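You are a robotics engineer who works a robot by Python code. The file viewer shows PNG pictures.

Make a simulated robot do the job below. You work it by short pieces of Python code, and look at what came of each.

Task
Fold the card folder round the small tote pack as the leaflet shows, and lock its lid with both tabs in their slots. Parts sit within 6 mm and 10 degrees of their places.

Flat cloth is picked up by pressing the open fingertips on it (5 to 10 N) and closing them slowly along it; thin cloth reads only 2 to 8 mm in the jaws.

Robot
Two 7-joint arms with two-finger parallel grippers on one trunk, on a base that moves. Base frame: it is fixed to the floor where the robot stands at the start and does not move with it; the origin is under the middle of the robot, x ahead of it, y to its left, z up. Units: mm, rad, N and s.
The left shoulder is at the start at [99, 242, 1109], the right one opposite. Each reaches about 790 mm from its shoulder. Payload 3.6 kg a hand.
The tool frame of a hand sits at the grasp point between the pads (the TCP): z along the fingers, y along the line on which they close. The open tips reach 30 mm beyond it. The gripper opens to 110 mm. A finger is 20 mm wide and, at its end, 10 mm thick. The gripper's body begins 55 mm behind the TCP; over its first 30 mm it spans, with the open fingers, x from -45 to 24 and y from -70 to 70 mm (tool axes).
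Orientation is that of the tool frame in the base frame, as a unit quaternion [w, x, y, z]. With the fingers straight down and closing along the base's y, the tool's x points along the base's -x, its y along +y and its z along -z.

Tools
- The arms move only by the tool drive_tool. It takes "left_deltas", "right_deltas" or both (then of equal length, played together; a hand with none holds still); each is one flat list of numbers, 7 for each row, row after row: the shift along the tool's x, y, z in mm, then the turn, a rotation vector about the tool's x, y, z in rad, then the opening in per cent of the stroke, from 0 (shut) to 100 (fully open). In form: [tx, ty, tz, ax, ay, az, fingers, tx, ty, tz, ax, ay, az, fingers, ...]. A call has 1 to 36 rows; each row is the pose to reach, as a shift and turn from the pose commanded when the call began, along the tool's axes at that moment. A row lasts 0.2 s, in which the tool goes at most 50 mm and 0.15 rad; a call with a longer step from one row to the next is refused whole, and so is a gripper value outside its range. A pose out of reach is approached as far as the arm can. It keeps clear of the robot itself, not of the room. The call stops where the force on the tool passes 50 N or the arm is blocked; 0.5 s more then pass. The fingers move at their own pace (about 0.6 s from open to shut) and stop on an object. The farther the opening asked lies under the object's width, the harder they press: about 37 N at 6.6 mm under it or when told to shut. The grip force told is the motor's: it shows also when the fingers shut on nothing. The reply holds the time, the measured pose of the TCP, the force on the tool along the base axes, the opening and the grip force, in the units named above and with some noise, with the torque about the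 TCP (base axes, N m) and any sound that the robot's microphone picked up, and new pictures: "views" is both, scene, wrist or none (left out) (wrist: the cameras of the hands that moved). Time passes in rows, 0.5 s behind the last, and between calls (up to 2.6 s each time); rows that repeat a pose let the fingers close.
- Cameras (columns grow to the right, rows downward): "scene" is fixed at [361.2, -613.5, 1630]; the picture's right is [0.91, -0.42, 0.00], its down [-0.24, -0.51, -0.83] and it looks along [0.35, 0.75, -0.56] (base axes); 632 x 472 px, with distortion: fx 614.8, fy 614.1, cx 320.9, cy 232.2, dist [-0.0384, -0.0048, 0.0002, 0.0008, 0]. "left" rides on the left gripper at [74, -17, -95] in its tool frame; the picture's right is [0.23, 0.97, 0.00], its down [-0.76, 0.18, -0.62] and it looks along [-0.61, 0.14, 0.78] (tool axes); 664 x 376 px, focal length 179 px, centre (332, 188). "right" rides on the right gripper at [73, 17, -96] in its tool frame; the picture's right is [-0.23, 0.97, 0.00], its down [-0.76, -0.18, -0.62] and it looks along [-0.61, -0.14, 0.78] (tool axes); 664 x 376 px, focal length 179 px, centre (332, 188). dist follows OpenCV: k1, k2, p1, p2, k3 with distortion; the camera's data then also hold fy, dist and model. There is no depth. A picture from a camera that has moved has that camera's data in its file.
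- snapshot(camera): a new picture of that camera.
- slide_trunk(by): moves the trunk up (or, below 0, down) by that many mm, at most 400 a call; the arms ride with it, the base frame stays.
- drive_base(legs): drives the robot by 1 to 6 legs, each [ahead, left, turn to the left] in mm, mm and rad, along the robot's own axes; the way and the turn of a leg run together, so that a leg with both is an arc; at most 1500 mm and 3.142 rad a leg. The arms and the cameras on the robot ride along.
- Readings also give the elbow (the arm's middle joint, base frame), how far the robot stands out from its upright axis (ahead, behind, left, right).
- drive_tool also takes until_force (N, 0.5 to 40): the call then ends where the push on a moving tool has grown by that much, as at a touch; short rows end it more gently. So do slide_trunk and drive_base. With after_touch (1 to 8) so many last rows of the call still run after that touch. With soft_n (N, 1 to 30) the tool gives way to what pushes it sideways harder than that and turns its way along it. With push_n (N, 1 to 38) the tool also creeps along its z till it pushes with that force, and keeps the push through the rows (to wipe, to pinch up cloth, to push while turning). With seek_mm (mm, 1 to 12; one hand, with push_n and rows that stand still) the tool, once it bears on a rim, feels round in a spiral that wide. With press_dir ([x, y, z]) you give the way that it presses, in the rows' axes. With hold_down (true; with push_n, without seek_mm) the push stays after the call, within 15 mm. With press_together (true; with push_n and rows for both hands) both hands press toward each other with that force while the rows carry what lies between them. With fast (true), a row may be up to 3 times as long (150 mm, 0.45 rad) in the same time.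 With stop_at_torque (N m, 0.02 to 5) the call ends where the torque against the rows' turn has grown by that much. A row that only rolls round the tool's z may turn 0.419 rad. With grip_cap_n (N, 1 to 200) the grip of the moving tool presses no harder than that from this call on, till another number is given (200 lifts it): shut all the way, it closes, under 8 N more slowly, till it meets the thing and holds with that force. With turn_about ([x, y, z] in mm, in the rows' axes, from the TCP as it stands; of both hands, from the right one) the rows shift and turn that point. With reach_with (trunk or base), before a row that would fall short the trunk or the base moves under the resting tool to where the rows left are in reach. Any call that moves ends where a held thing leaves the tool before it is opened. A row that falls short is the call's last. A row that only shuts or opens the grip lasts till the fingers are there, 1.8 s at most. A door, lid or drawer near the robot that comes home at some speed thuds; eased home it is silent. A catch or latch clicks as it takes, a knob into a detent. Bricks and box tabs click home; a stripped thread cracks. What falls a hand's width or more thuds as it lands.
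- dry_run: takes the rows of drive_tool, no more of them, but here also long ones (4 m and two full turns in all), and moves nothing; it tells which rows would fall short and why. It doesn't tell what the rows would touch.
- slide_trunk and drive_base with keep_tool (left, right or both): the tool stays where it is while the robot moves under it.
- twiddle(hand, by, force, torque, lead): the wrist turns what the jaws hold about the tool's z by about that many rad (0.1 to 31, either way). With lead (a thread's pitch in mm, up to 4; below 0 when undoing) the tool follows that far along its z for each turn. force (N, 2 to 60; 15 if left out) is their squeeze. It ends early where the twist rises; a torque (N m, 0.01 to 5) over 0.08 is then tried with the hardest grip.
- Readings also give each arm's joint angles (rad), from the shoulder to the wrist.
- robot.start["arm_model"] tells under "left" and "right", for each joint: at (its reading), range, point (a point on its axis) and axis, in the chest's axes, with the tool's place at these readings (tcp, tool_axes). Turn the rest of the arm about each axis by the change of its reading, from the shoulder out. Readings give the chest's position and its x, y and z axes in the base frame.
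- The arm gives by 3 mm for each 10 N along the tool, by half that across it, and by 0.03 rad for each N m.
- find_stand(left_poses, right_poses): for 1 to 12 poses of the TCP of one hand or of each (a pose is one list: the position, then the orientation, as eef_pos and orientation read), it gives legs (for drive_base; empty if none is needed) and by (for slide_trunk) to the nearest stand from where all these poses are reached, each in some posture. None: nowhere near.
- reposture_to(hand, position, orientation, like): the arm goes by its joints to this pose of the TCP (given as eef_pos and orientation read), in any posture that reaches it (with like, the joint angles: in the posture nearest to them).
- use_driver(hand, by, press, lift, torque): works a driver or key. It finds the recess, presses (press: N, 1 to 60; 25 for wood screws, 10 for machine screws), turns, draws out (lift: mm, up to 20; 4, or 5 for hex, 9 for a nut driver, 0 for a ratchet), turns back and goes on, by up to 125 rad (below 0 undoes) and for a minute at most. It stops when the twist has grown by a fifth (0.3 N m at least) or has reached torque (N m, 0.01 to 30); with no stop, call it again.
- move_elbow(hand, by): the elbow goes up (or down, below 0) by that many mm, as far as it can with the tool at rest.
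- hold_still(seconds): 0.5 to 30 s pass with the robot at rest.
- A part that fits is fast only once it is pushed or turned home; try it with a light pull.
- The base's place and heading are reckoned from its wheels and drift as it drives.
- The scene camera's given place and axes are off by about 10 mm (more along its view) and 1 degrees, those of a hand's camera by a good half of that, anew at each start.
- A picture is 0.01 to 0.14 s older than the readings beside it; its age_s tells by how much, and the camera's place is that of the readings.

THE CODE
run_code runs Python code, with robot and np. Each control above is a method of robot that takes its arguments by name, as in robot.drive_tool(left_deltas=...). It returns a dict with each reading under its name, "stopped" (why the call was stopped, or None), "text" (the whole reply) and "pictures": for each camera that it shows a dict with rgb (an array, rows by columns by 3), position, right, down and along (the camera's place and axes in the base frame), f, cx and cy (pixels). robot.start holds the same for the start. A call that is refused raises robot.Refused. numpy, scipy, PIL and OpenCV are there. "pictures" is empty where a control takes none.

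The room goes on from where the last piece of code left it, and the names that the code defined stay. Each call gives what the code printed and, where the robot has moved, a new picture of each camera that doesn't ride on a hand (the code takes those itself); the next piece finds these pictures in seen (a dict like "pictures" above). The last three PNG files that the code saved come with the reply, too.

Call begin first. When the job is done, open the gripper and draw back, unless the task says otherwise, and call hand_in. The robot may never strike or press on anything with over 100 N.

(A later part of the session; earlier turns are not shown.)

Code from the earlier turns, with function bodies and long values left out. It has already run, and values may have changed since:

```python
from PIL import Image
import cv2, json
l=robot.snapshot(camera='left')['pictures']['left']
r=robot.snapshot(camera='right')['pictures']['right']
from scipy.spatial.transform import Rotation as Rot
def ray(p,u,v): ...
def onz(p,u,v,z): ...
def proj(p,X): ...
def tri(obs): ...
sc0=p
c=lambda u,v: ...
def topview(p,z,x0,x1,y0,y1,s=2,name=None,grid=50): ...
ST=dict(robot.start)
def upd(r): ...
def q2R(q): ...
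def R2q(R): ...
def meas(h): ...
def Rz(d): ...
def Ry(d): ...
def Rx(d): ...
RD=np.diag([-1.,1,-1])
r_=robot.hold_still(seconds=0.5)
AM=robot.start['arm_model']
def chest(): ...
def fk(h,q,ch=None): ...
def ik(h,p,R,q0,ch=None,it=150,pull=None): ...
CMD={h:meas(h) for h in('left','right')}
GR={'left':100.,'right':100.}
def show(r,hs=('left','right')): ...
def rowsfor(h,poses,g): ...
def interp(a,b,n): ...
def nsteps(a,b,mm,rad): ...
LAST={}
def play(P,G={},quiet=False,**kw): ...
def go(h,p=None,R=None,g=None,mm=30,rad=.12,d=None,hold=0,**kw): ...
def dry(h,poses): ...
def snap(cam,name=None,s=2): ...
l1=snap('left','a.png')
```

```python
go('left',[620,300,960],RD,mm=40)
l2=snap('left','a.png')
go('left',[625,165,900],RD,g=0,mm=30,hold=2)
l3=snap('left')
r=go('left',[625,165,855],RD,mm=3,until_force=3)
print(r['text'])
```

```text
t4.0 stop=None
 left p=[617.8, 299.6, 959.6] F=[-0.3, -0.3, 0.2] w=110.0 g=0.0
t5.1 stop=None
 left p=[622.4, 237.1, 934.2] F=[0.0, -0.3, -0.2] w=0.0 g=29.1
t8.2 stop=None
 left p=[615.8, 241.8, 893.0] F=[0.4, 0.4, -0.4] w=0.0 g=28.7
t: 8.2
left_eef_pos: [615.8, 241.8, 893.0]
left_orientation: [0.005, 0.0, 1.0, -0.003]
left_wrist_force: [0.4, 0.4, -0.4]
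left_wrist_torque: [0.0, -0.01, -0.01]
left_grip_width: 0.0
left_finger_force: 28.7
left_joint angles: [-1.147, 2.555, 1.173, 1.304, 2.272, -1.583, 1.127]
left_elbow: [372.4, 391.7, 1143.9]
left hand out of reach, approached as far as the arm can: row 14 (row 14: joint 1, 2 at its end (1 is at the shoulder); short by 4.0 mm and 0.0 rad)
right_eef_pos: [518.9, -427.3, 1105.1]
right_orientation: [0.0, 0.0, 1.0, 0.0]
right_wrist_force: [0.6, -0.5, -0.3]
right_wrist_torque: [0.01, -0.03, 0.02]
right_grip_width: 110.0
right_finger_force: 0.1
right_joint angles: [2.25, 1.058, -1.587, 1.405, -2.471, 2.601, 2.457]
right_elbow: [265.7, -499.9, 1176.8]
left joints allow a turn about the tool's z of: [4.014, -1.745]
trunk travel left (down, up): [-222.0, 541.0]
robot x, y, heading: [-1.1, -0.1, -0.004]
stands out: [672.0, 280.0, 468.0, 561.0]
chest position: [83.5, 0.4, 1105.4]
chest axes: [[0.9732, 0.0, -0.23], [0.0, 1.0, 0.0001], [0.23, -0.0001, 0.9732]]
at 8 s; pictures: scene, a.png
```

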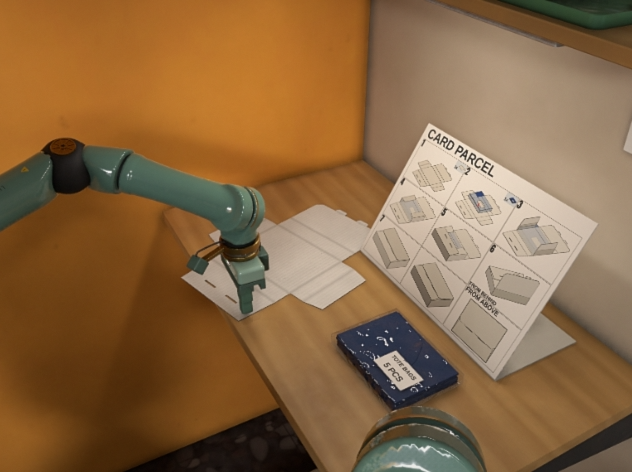

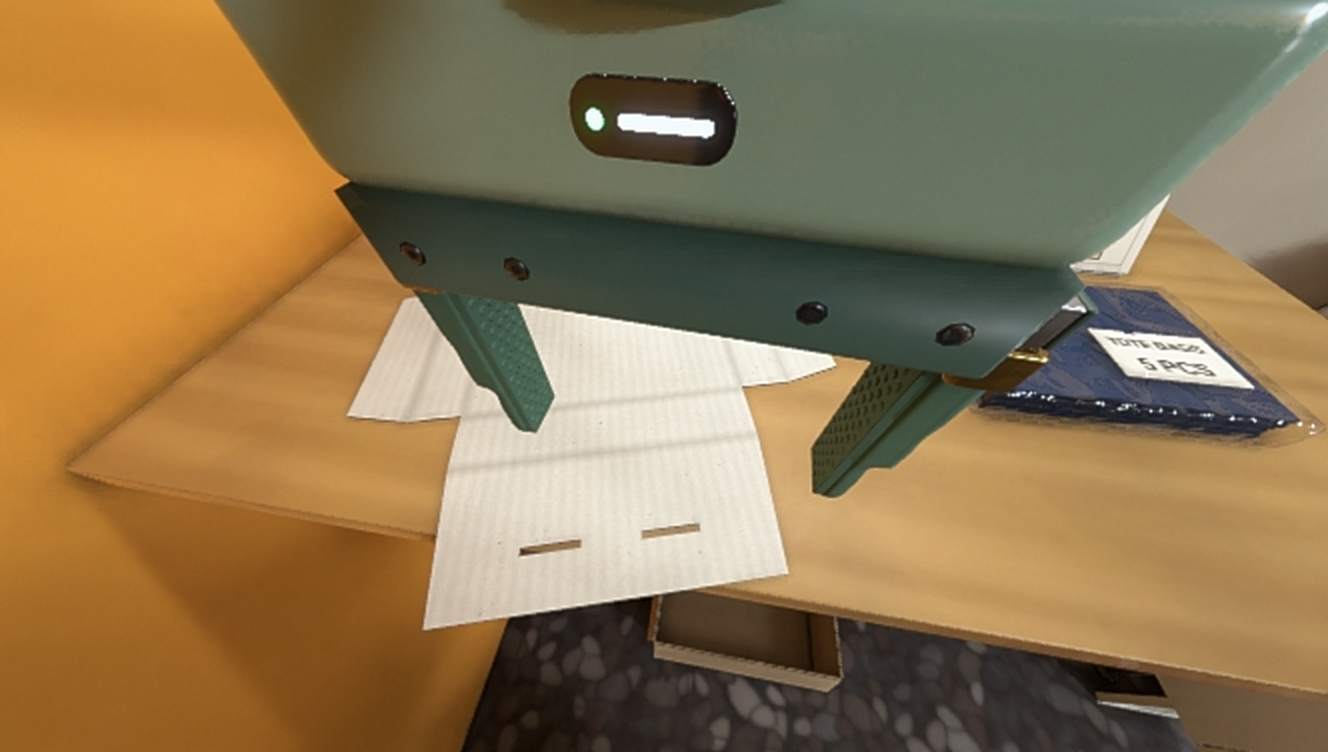

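```python
def isshort(r): return any(('short' in k or 'out of reach' in k) for k in r)
def show(r,hs=('left','right')):
    s='t%.1f stop=%s'%(r.get('t',0),r.get('stopped'))
    for h in hs:
        s+='\n %s p=%s F=%s w=%s g=%s'%(h,r[h+'_eef_pos'],r.get(h+'_mean force',r[h+'_wrist_force']),r[h+'_grip_width'],r[h+'_finger_force'])
    known=('eef_pos','orientation','wrist_force','wrist_torque','grip_width','finger_force','joint angles','elbow','mean force','joints allow','trunk travel','robot x','stands out','chest ')
    for k in r:
        if k not in('t','text','pictures','stopped') and not any(w in k for w in known): s+='\n !! %s: %s'%(k,r[k])
    print(s)
def play(P,G={},quiet=False,**kw):
    n=max(len(v) for v in P.values())
    P={h:v+[v[-1]]*(n-len(v)) for h,v in P.items()}
    for i in range(0,n,36):
        args={}
        for h,v in P.items():
            g=G.get(h,GR[h])
            if hasattr(g,'__len__'): g=(list(g)+[g[-1]]*n)[i:i+36]
            args[h+'_deltas']=rowsfor(h,v[i:i+36],g)
        r=upd(robot.drive_tool(**args,**kw));LAST['r']=r
        short=isshort(r)
        for h,v in P.items():
            GR[h]=args[h+'_deltas'][-1]
            CMD[h]=v[i:i+36][-1]
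            if r['stopped'] or short or 'push_n' in kw or 'soft_n' in kw: CMD[h]=meas(h)
        if r['stopped'] or short: break
    if not quiet or r['stopped'] or short: show(r,list(P))
    if short: raise RuntimeError('short')
    return r
def sync():
    for h in CMD: CMD[h]=meas(h)
sync()
go('left',[560,330,1050],RD)
def margin(h,q):
    rg=np.array(AM[h]['range']);return np.minimum(q-rg[:,0],rg[:,1]-q)
rng=np.random.default_rng(0)
def postures(h,p,R,ch=None,n=60):
    rg=np.array(AM[h]['range']);out=[]
    for i in range(n):
        q,e=ik(h,np.array(p,float),R,rng.uniform(rg[:,0],rg[:,1]),ch,it=80)
        if e<1: out.append((margin(h,q).min(),q,fk(h,q,ch)[2][3]))
    out.sort(key=lambda a:-a[0]);return out
np.set_printoptions(precision=2,suppress=True)
for h,pp in(('left',[500,120,920]),('right',[500,-120,920])):
    for m,q,e in postures(h,pp,RD)[:14]: print(h,round(m,2),q,e.round())
```

```text
t10.2 stop=None
 left p=[562.1, 327.4, 1050.8] F=[0.1, 0.3, 0.0] w=0.0 g=28.9
left 0.65 [ 1.78  0.57 -1.52  1.82  2.21 -1.98  1.9 ] [ 381.  384. 1097.]
left 0.65 [ 1.89  0.57 -1.64  1.82  2.21 -1.85  1.83] [ 381.  384. 1121.]
left 0.65 [ 1.89  0.57 -1.65  1.82  2.21 -1.84  1.83] [ 381.  384. 1123.]
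left 0.64 [ 1.67  0.56 -1.38  1.82  2.23 -2.13  1.98] [ 381.  381. 1070.]
left 0.54 [ 2.19  0.49 -2.03  1.82  2.27 -1.47  1.62] [ 374.  366. 1196.]
left 0.48 [ 1.82  0.57 -1.56  1.82 -2.18  1.94 -2.52] [ 381.  384. 1105.]
left 0.38 [ 1.68  0.56 -1.39  1.82 -2.37  2.11 -2.62] [ 381.  381. 1073.]
left 0.38 [ 2.31  0.43 -2.19  1.82 -1.55  1.31 -2.36] [ 368.  350. 1227.]
left 0.32 [ 1.62  0.54 -1.31  1.82 -2.47  2.21 -2.69] [ 381.  378. 1056.]
left 0.25 [ 2.4   0.36 -2.32  1.82  2.39 -1.18  1.42] [ 362.  331. 1252.]
left 0.23 [ 2.41  0.35 -2.34  1.82 -1.37  1.17 -2.38] [ 361.  328. 1255.]
left 0.22 [ 2.41  0.35 -2.34  1.82 -1.37  1.16 -2.38] [ 361.  328. 1256.]
left 0.03 [ 1.34  0.43 -0.94  1.82  2.49 -2.83  2.43] [373. 349. 985.]
left 0.03 [ 1.34  0.43 -0.94  1.82  2.49 -2.83  2.44] [373. 349. 985.]
right 0.64 [ 1.94  0.56 -1.72  1.81  2.22 -1.78  1.8 ] [ 381. -383. 1135.]
right 0.47 [ 1.79  0.56 -1.52  1.81 -2.22  1.97 -2.53] [ 382. -384. 1098.]
right 0.4 [ 1.7   0.55 -1.41  1.81 -2.35  2.1  -2.61] [ 382. -382. 1076.]
right 0.32 [ 1.44  0.48 -1.07  1.81  2.33 -2.55  2.23] [ 378. -363. 1010.]
right 0.27 [ 2.38  0.37 -2.29  1.81  2.38 -1.21  1.44] [ 364. -335. 1247.]
right 0.19 [ 1.39  0.45 -1.01  1.81  2.39 -2.67  2.31] [ 376. -356.  997.]
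right 0.19 [ 1.39  0.45 -1.01  1.81  2.39 -2.67  2.32] [ 376. -356.  997.]
right 0.18 [ 2.45  0.31 -2.39  1.81 -1.3   1.11 -2.39] [ 358. -319. 1265.]
right 0.15 [ 2.46  0.29 -2.42  1.81 -1.25  1.08 -2.4 ] [ 356. -313. 1270.]
right 0.07 [ 1.35  0.43 -0.96  1.81  2.47 -2.79  2.41] [ 374. -350.  988.]
right 0.03 [ 2.54  0.2  -2.54  1.81 -1.06  0.97 -2.47] [ 348. -288. 1290.]
at 10 s; pictures: scene
```

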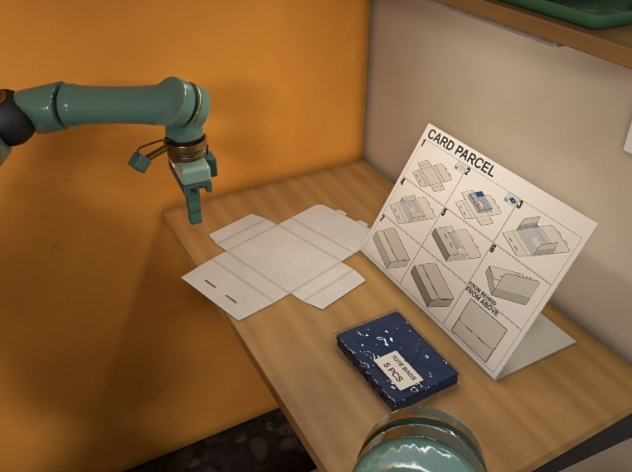

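```python
go('left',[480,330,1080],RD)
r=upd(robot.drive_base(legs=[[0,-150,0]]));sync();show(r);print(r['robot x, y, heading'],r['stands out'])
QG=[1.89,0.57,-1.64,1.82,2.21,-1.85,1.83]
r=upd(robot.reposture_to(hand='left',position=[450,100,1080],orientation=R2q(RD),like=QG));sync();show(r);print(r['left_joint angles'],r['left_elbow'])
```

```text
t11.3 stop=None
 left p=[481.3, 326.5, 1079.7] F=[-0.8, -0.3, -0.2] w=0.0 g=28.5
t14.2 stop=stopped in leg 1: the robot was blocked (the scanner: something stands in the base's way); the commanded pose is now the measured one
 left p=[482.2, 296.7, 1080.2] F=[0.1, -0.1, 0.2] w=0.0 g=29.3
 right p=[517.3, -459.1, 1105.5] F=[0.6, 0.7, 0.2] w=110.0 g=0.1
 !! stops so far: 1
 !! stopped in leg 1: the robot was blocked (the scanner: something stands in the base's way); the commanded pose is now the measured one
[-1.0, -29.6, 0.001] [578.0, 280.0, 564.0, 561.0]
t19.4 stop=None
 left p=[449.4, 101.1, 1079.8] F=[-0.1, -0.3, -0.4] w=0.0 g=28.6
 right p=[517.0, -459.1, 1105.9] F=[-0.2, -0.2, 0.6] w=110.0 g=0.0
 !! stops so far: 1
[2.403, 0.6, -1.74, 1.874, 2.728, -1.957, 1.878] [332.8, 363.3, 1248.8]
at 19 s; pictures: scene
```

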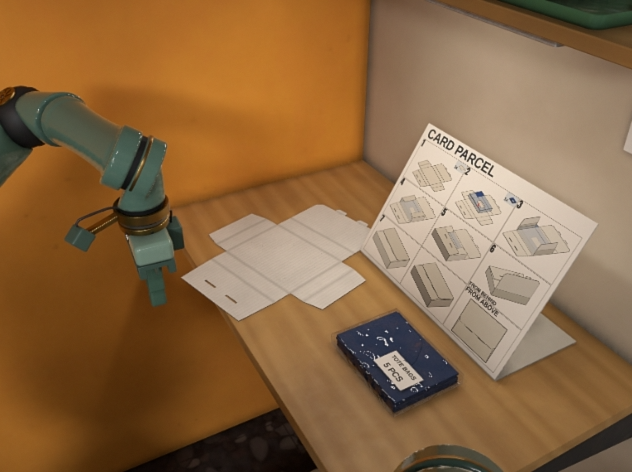

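```python
def chk(h,poses,q0=None,verbose=True):
    q=np.array(ST[h+'_joint angles']) if q0 is None else np.array(q0);w=[]
    for p_,R_ in poses:
        q,e=ik(h,p_,R_,q);w.append((e,margin(h,q).min()))
    w=np.array(w)
    if verbose: print(h,'maxerr',w[:,0].max().round(1),'minmargin',w[:,1].min().round(2),'q',q,'elbow',fk(h,q)[2][3].round())
    return q
dry('right',[(np.array([450,-400,1100.]),Rz(-90)@RD)])
dry('right',[(np.array([450,-400,1100.]),Ry(35)@RD)])
dry('right',[(np.array([450,-400,1100.]),Rz(-60)@Ry(15)@RD)])
print(ST['right_joint angles'])
```

```text
right hand would fall short: row 1 (row 1: joint 6, 7 at its end (1 is at the shoulder); short by 53.0 mm and 0.942 rad; another posture of the arm reaches the last pose; with reach_with the robot looks for a place from which the rows are in reach)
every row is in reach
right hand would fall short: row 1 (row 1: joint 6, 7 at its end (1 is at the shoulder); short by 37.0 mm and 0.436 rad; another posture of the arm reaches the last pose; with reach_with the robot looks for a place from which the rows are in reach)
[2.264, 1.056, -1.59, 1.403, -2.48, 2.616, 2.445]
at 19 s; pictures: scene
```

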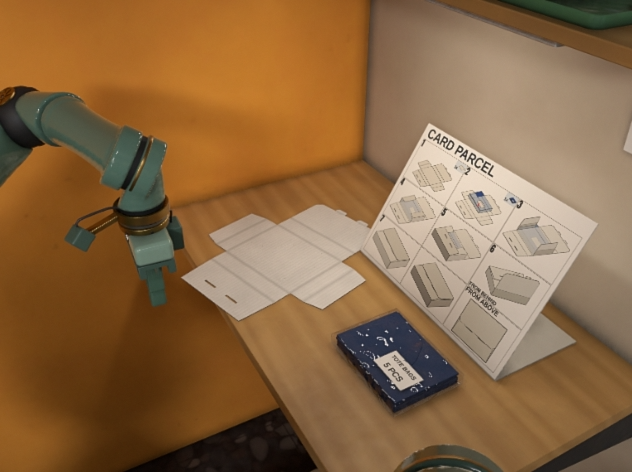

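```python
go('right',[480,-390,1100],Ry(35)@RD)
print(ST['right_joint angles'],ST['right_elbow'])
rr=snap('right','a.png')
topview(rr,0,-700,700,-1300,300,.7,'b.png',grid=100);
```

```text
t21.6 stop=None
 right p=[479.7, -388.9, 1099.1] F=[-0.4, 1.1, -0.8] w=110.0 g=0.1
 !! stops so far: 1
[2.58, 0.644, -2.468, 1.23, -2.026, 2.88, 2.14] [303.7, -445.8, 1264.2]
at 22 s; pictures: scene, a.png, b.png
```

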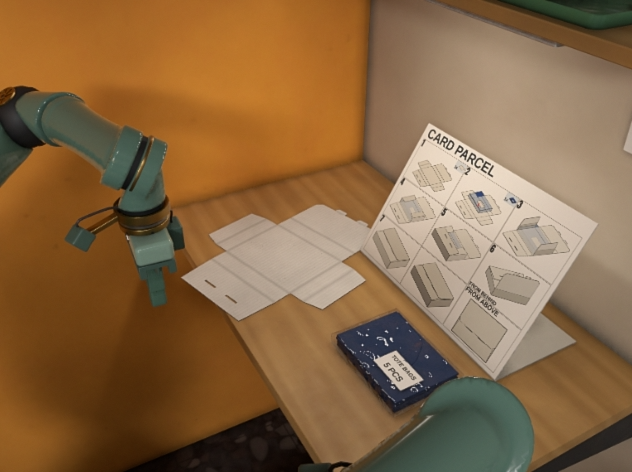

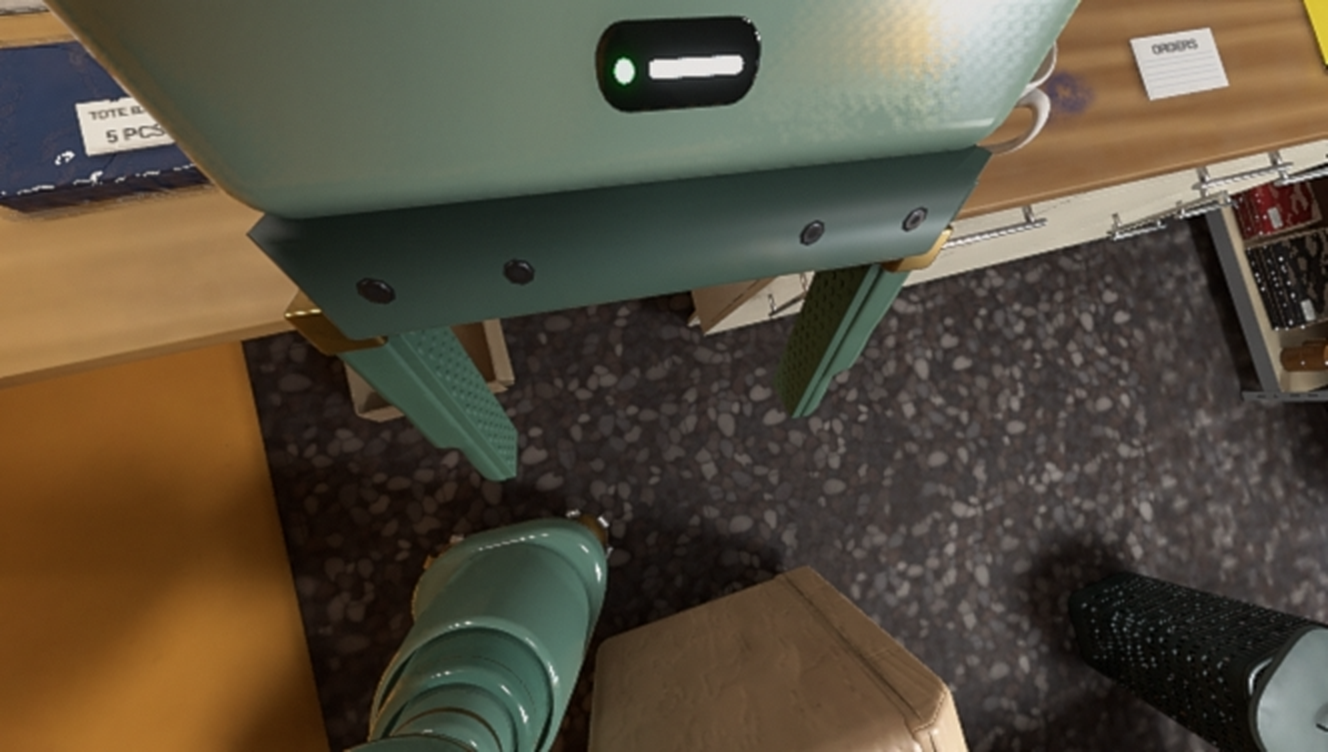

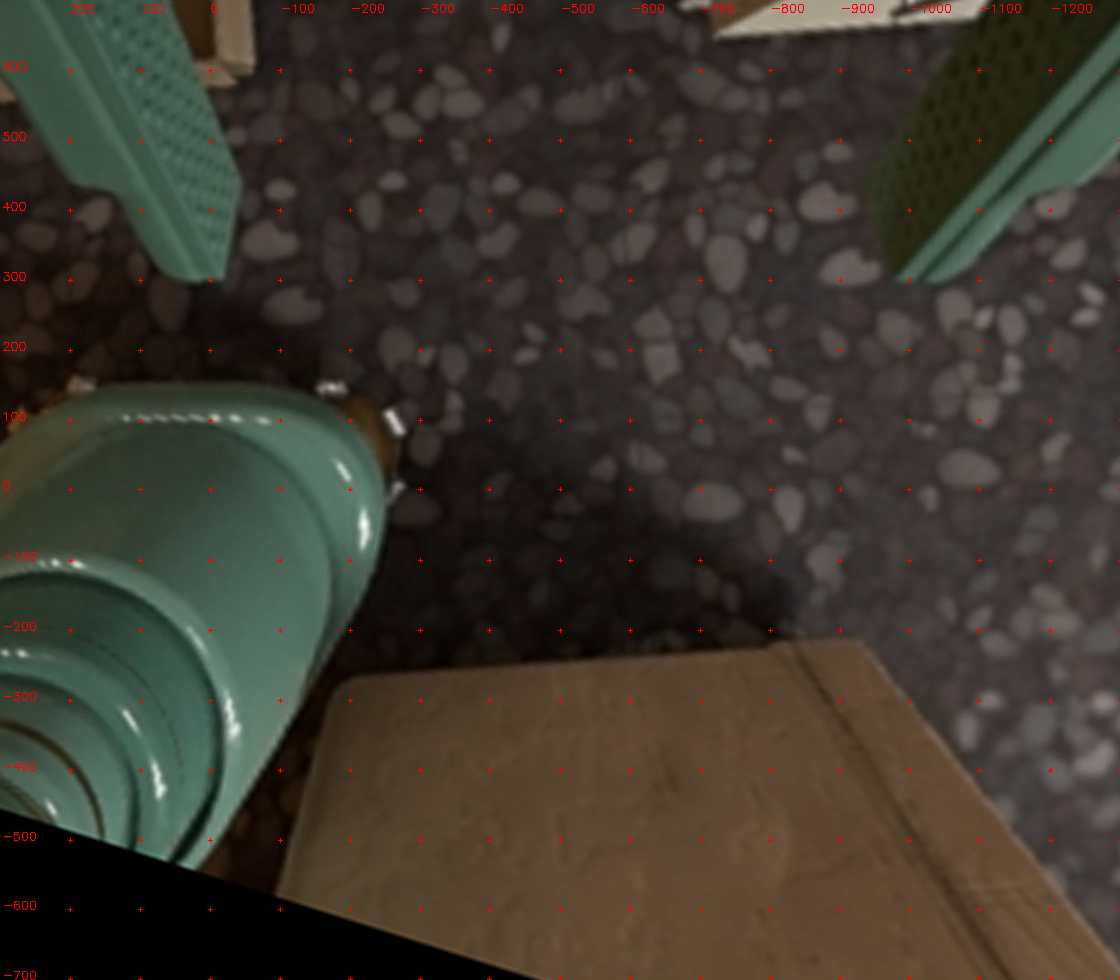

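```python
def must(r):
    upd(r);sync();show(r)
    if r['stopped']: raise RuntimeError(r['stopped'])
    return r
go('right',[450,-330,1080],RD)
r=must(robot.reposture_to(hand='right',position=[450,-200,1080],orientation=R2q(RD),like=QG));print(r['right_joint angles'],r['right_elbow'])
r=must(robot.drive_base(legs=[[210,0,0],[0,0,0.075]]));print(r['robot x, y, heading'],r['stands out'],r['chest position'])
```

```text
t24.0 stop=None
 right p=[448.3, -330.8, 1082.8] F=[-0.1, 0.1, 0.6] w=110.0 g=0.1
 !! stops so far: 1
t30.7 stop=None
 left p=[449.7, 100.8, 1079.7] F=[0.3, -0.3, 0.0] w=0.0 g=28.9
 right p=[450.2, -199.9, 1080.3] F=[0.5, 0.0, -0.4] w=110.0 g=0.0
 !! stops so far: 1
[2.309, 0.719, -1.644, 1.913, 2.728, -2.08, 1.913] [324.2, -458.4, 1221.5]
t35.0 stop=None
 left p=[651.7, 134.4, 1079.8] F=[0.9, 0.7, 0.1] w=0.0 g=29.2
 right p=[671.7, -165.7, 1080.1] F=[-0.5, -0.1, -0.7] w=110.0 g=0.1
 !! stops so far: 1
[213.1, -27.0, 0.073] [506.0, 309.0, 459.0, 489.0] [292.7, -23.9, 1107.6]
at 35 s; pictures: scene
```

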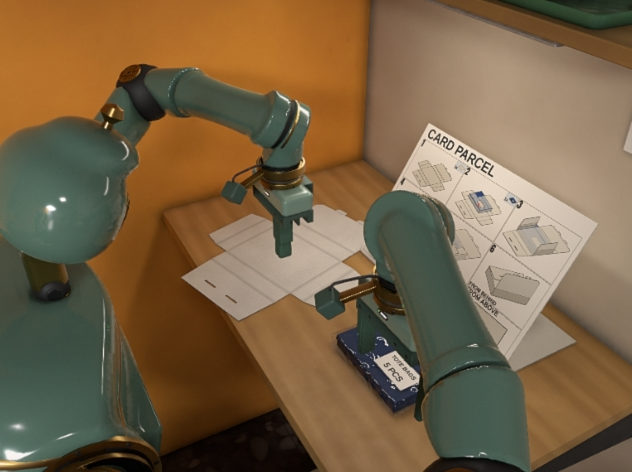

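```python
def show(r,hs=('left','right')):
    s='t%.1f stop=%s'%(r.get('t',0),(r.get('stopped') or '')[:90])
    for h in hs:
        s+='\n %s p=%s F=%s w=%s g=%s'%(h,r[h+'_eef_pos'],r.get(h+'_mean force',r[h+'_wrist_force']),r[h+'_grip_width'],r[h+'_finger_force'])
    known=('eef_pos','orientation','wrist_force','wrist_torque','grip_width','finger_force','joint angles','elbow','mean force','joints allow','trunk travel','robot x','stands out','chest ','stops so far')
    for k in r:
        if k not in('t','text','pictures','stopped') and not any(w in k for w in known): s+='\n !! %s: %s'%(k,str(r[k])[:200])
    print(s)
go('left',[650,150,905],RD,hold=1)
r=go('left',[650,150,850],RD,mm=2,until_force=3)
r=upd(robot.hold_still(seconds=.6));show(r,['left'])
go('left',d=[0,0,100])
go('right',[670,-150,905],RD,g=0,hold=1)
r=go('right',[670,-150,850],RD,mm=2,until_force=3)
r=upd(robot.hold_still(seconds=.6));show(r,['right'])
go('right',d=[0,0,100])
```

```text
t36.8 stop=
 left p=[648.2, 147.4, 902.0] F=[0.1, -0.8, 1.1] w=0.0 g=29.2
t40.4 stop=stopped in row 15 (left hand): the force on the tool changed by as much as was asked; the 
 left p=[649.3, 150.6, 880.2] F=[1.3, 0.1, 0.5] w=0.0 g=29.1
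 !! stopped in row 15 (left hand): the force on the tool changed by as much as was asked; the commanded pose now lies on the row's line, as far along as the tool got
t41.0 stop=
 left p=[649.3, 150.6, 880.2] F=[0.34, 0.59, 0.59] w=0.0 g=28.7
t42.3 stop=
 left p=[650.5, 148.4, 979.7] F=[-0.6, -0.6, 0.5] w=0.0 g=29.1
t44.0 stop=
 right p=[671.3, -152.0, 905.3] F=[-0.5, 0.7, -0.3] w=0.0 g=28.8
t47.4 stop=stopped in row 15 (right hand): the force on the tool changed by as much as was asked; the
 right p=[669.4, -151.0, 879.9] F=[-0.8, -0.2, 2.9] w=0.0 g=28.7
 !! stopped in row 15 (right hand): the force on the tool changed by as much as was asked; the commanded pose now lies on the row's line, as far along as the tool got
t48.0 stop=
 right p=[669.4, -151.0, 879.9] F=[-1.36, -0.21, 1.64] w=0.0 g=28.1
t49.4 stop=
 right p=[669.3, -149.6, 981.3] F=[-0.2, 0.5, -0.7] w=0.0 g=29.3
at 49 s; pictures: scene
```

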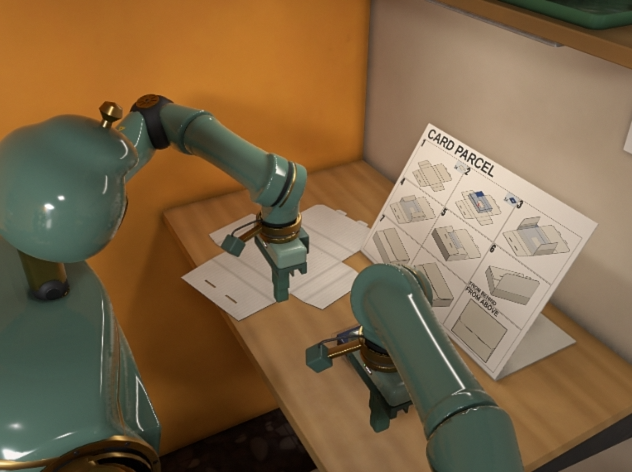

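```python
A_=onz(sc0,*c(803,280),850);B_=onz(sc0,496,380,850);e=(B_-A_)/np.linalg.norm(B_-A_)
o,d=ray(sc0,429,123);T1=o+d*((A_-o)@e)/(d@e)
o,d=ray(sc0,599,223);T2=o+d*((B_-o)@e)/(d@e)
print(A_,B_,T1,T2,np.linalg.norm(T1-A_))
LO=A_;LE=e;LU=(T1-A_)/np.linalg.norm(T1-A_);LN=np.cross(LE,LU);print(LE,LU,LN)
def rect(p,O,E,U,a0,a1,b0,b1,s=3):
    a,b=np.meshgrid(np.arange(a0,a1,1/s),np.arange(b1,b0,-1/s))
    P=O+a.reshape(-1,1)*E+b.reshape(-1,1)*U
    uv=proj(p,P).astype(np.float32);uv[((P-p['position'])@p['along'])<1]=-100
    return cv2.remap(p['rgb'],uv[:,0].reshape(a.shape),uv[:,1].reshape(a.shape),cv2.INTER_LANCZOS4)
Image.fromarray(rect(sc0,LO,LE,LU,-10,440,-10,380,3)).save('a.png')
```

```text
[894.06 331.27 850.  ] [924.93 -94.74 850.  ] [1046.88  342.34 1113.67] [1076.97  -83.72 1116.16] 304.95886586484056
[ 0.07 -1.    0.  ] [0.5  0.04 0.86] [-0.86 -0.06  0.5 ]
at 49 s; pictures: a.png
```

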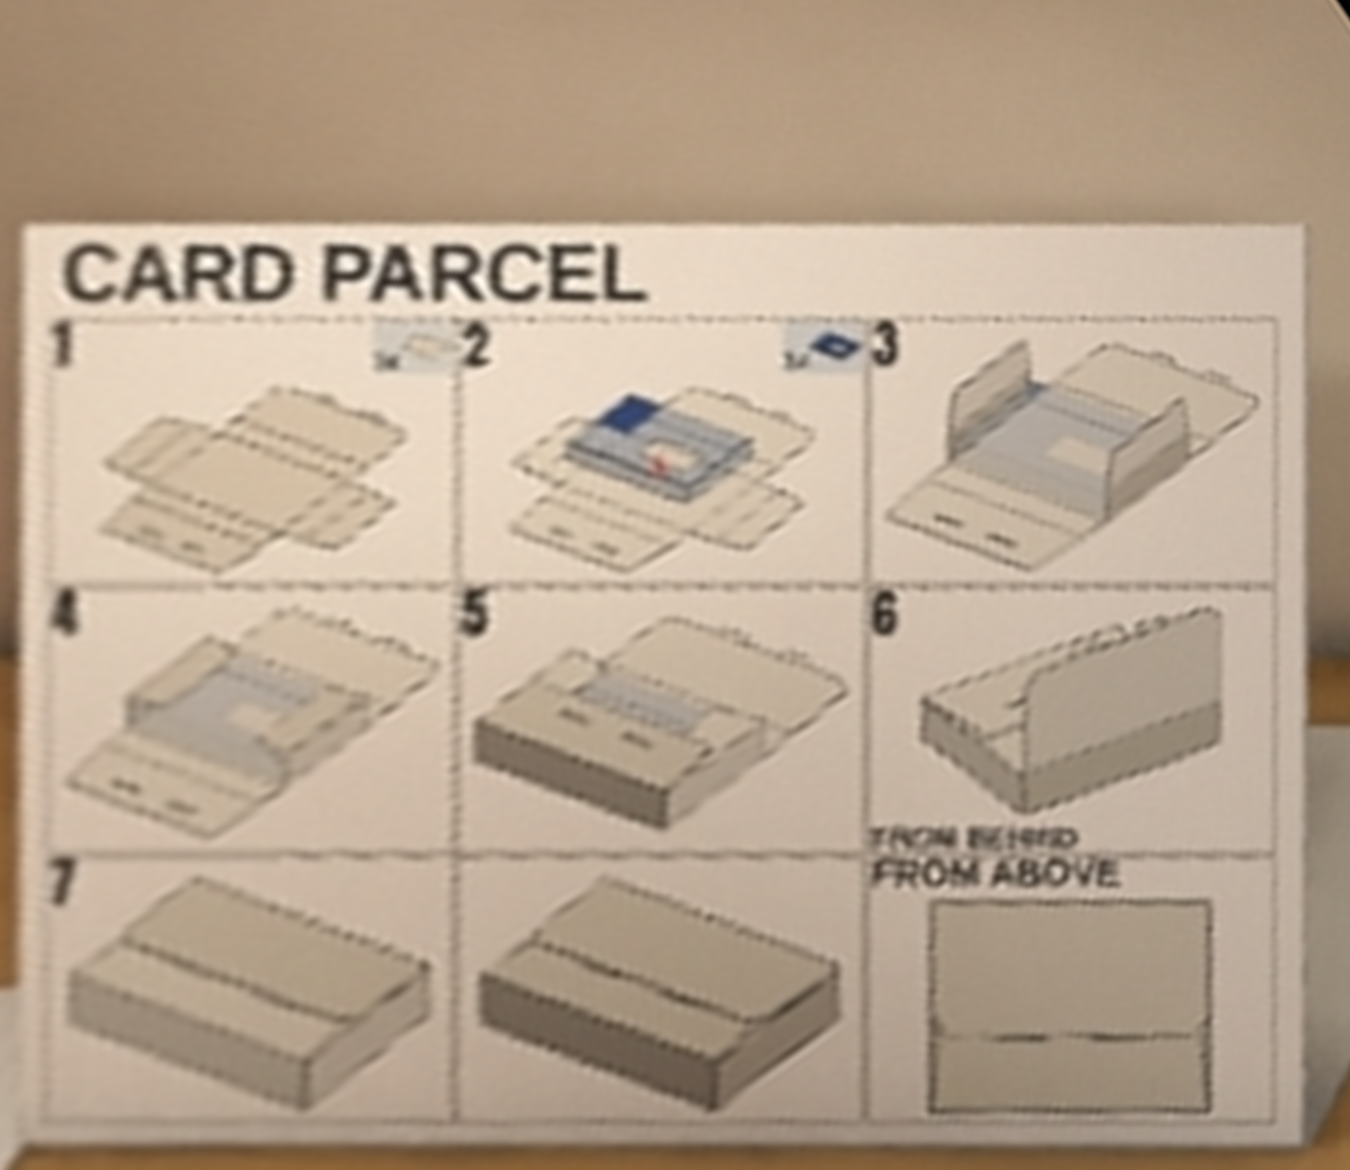

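```python
Rl=Rz(4)@Ry(-42)@RD
print(Rl)
path=interp(CMD['right'],(np.array([800,-60,1060.]),Rl),10)+interp((np.array([800,-60,1060.]),Rl),(np.array([940,-35,1050.]),Rl),6)
chk('right',path);dry('right',path)
```

```text
[[-0.74 -0.07  0.67]
 [-0.05  1.    0.05]
 [-0.67  0.   -0.74]]
right maxerr 0.0 minmargin 0.49 q [ 1.93  0.19 -1.5   1.13  1.49 -1.53  1.45] elbow [ 640. -272. 1148.]
every row is in reach
at 49 s; pictures: scene
```

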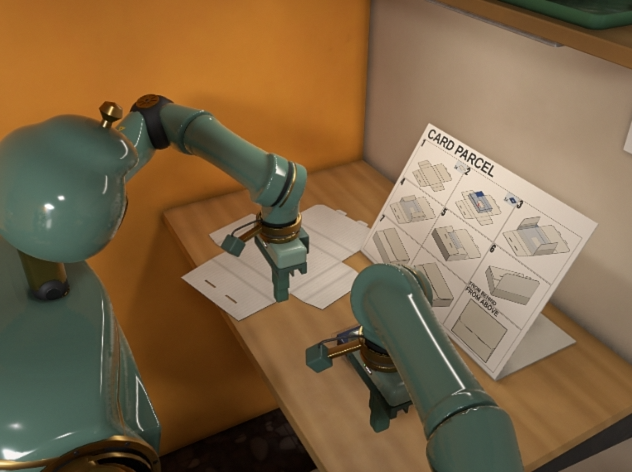

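```python
go('left',[680,330,1000],Rz(20)@RD,g=100)
l4=snap('left')
play({'right':path[:10]},{'right':100})
r1=snap('right')
play({'right':path[10:]})
r2=snap('right','a.png')
Image.fromarray(rect(r2,LO,LE,LU,140,440,-10,230,4)).save('b.png')
```

```text
t51.3 stop=
 left p=[681.1, 329.6, 1000.9] F=[0.2, -0.3, -0.7] w=109.6 g=0.0
t53.9 stop=
 right p=[801.5, -60.2, 1063.4] F=[-0.1, 0.1, -0.2] w=109.5 g=0.2
t55.5 stop=
 right p=[939.0, -37.4, 1052.3] F=[-0.4, -0.1, -0.7] w=109.5 g=0.0
at 55 s; pictures: scene, a.png, b.png
```

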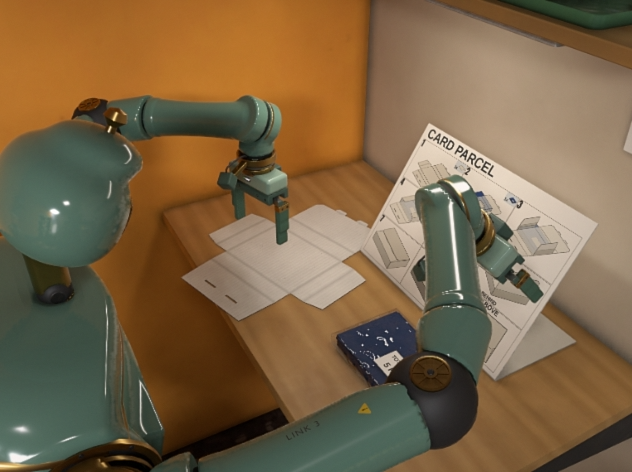

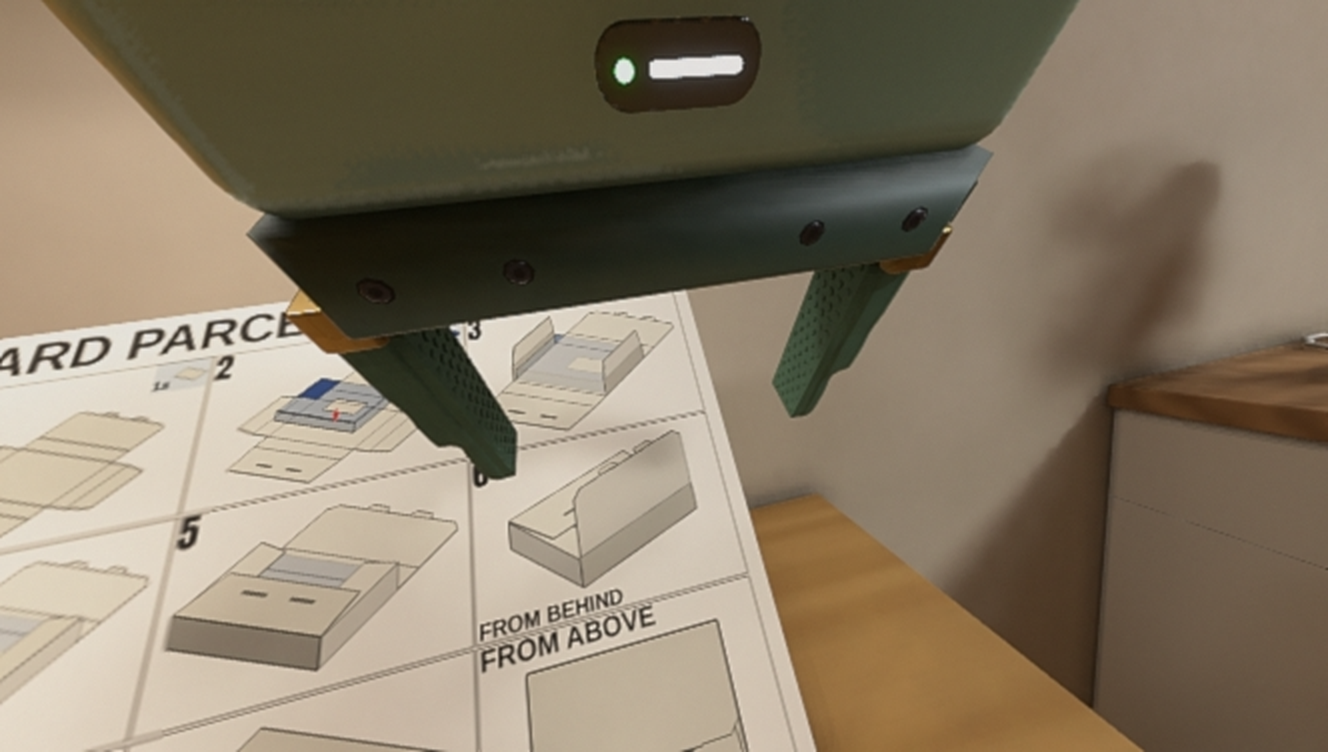

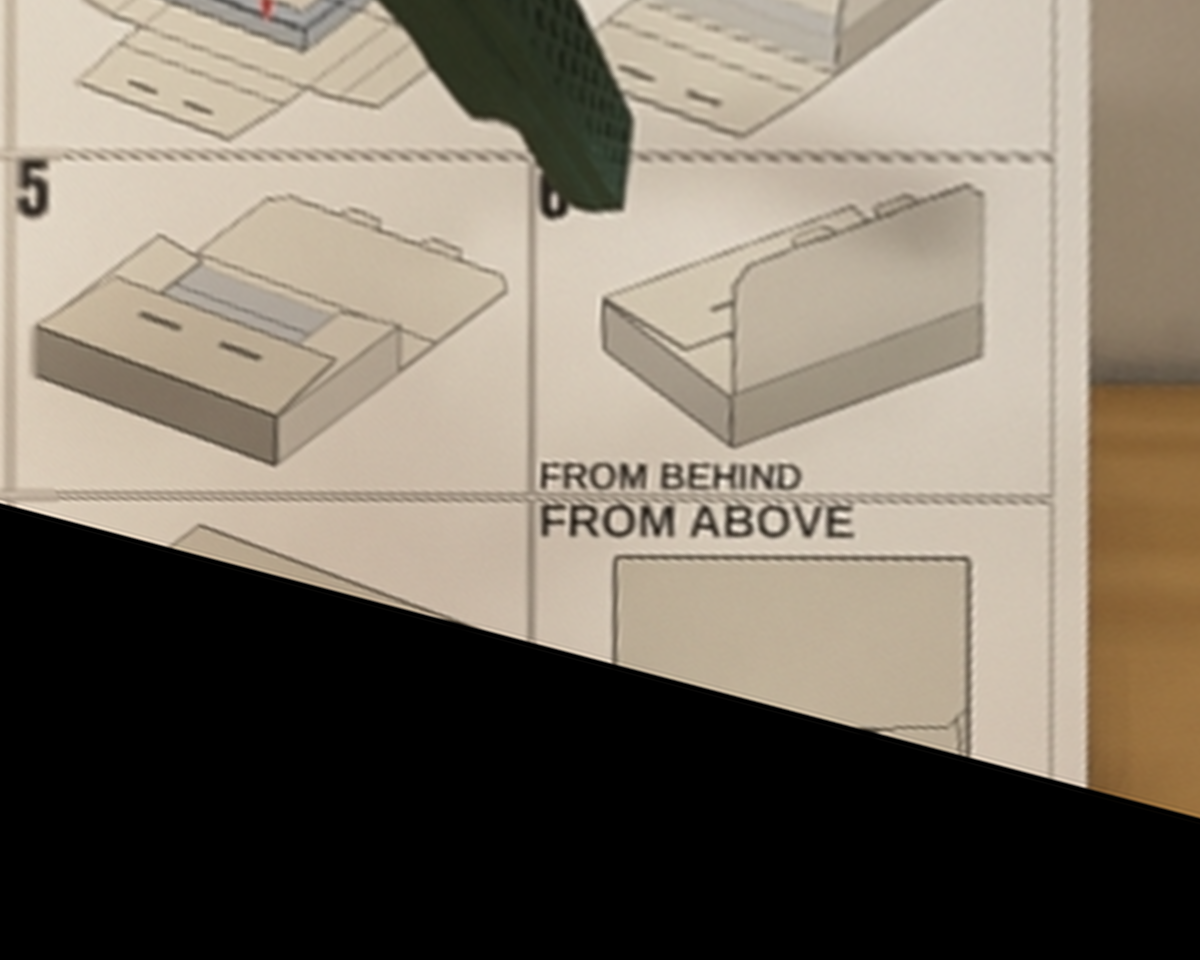

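```python
play({'right':path[10:][::-1][1:]+[path[9]]},quiet=True)
go('right',[730,-60,1000],Rz(4)@RD,quiet=True)
r3=snap('right')
Rl=Rz(20)@Ry(-25)@RD
pa=interp(CMD['left'],(np.array([890,450,925.]),Rl),10)
chk('left',pa);dry('left',pa)
```

```text
left maxerr 0.0 minmargin 0.48 q [ 1.83  0.78 -1.63  0.99  1.78 -1.38  0.93] elbow [ 525.  433. 1103.]
every row is in reach
at 59 s; pictures: scene
```

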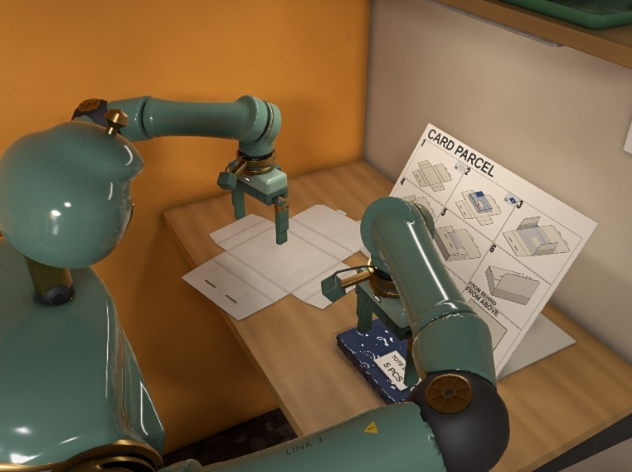

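```python
play({'left':pa});l5=snap('left')
go('left',[945,468,905],Rz(20)@Ry(-32)@RD)
print(ST['left_joint angles'],ST['left_elbow'])
l6=snap('left','a.png')
topview(l6,851,800,1000,330,580,5,'b.png',grid=25);
```

```text
t61.6 stop=
 left p=[889.0, 451.5, 926.6] F=[0.4, -0.2, 0.5] w=109.6 g=0.0
t62.7 stop=
 left p=[944.4, 467.2, 904.0] F=[-0.4, 0.1, -0.9] w=109.6 g=0.1
[1.738, 0.548, -1.539, 0.524, 1.705, -1.159, 0.616] [566.9, 375.6, 1083.6]
at 63 s; pictures: scene, a.png, b.png
```

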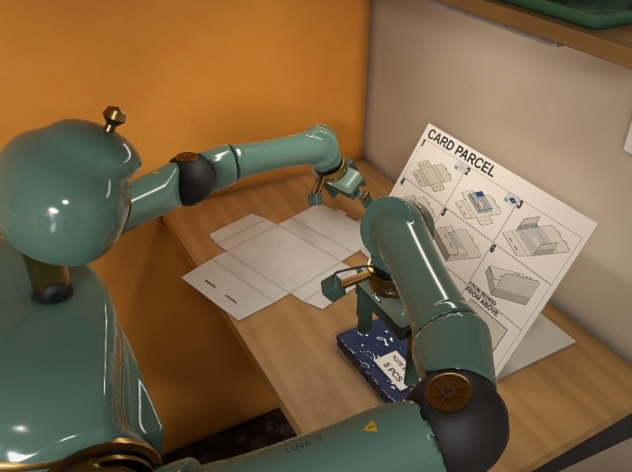

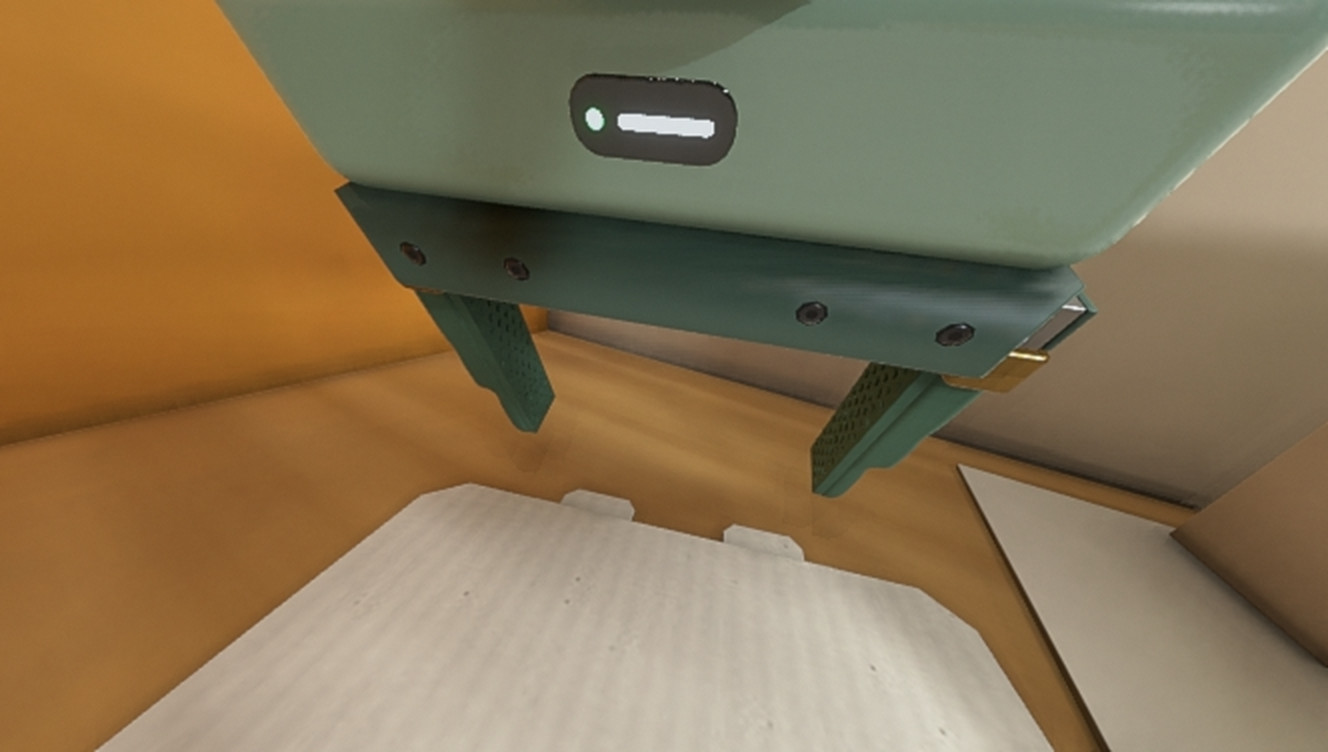

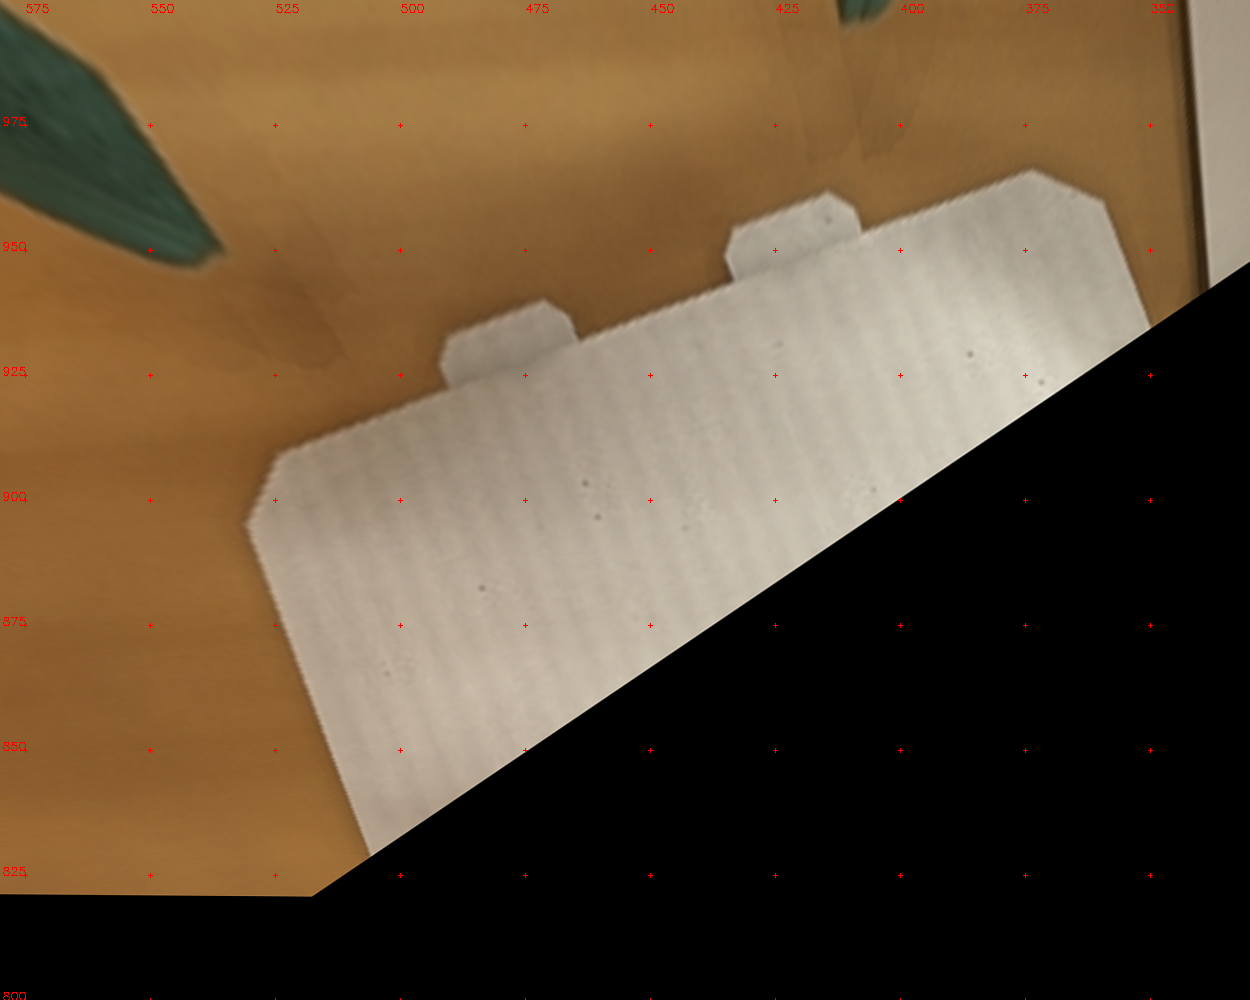

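```python
go('left',[780,400,1000],Rz(20)@Ry(-10)@RD,quiet=True)
l7=snap('left')
a=rect(r2,LO,LE,LU,285,395,120,200,10); b=rect(r2,LO,LE,LU,185,295,120,200,10)
Image.fromarray(np.vstack([a,b])).save('a.png')
Image.fromarray(rect(r1,LO,LE,LU,-10,440,-10,310,3)).save('b.png')
topview(sc0,851,850,1000,330,580,5,'c.png',grid=25);
```

```text
at 64 s; pictures: scene, a.png, b.png, c.png
```

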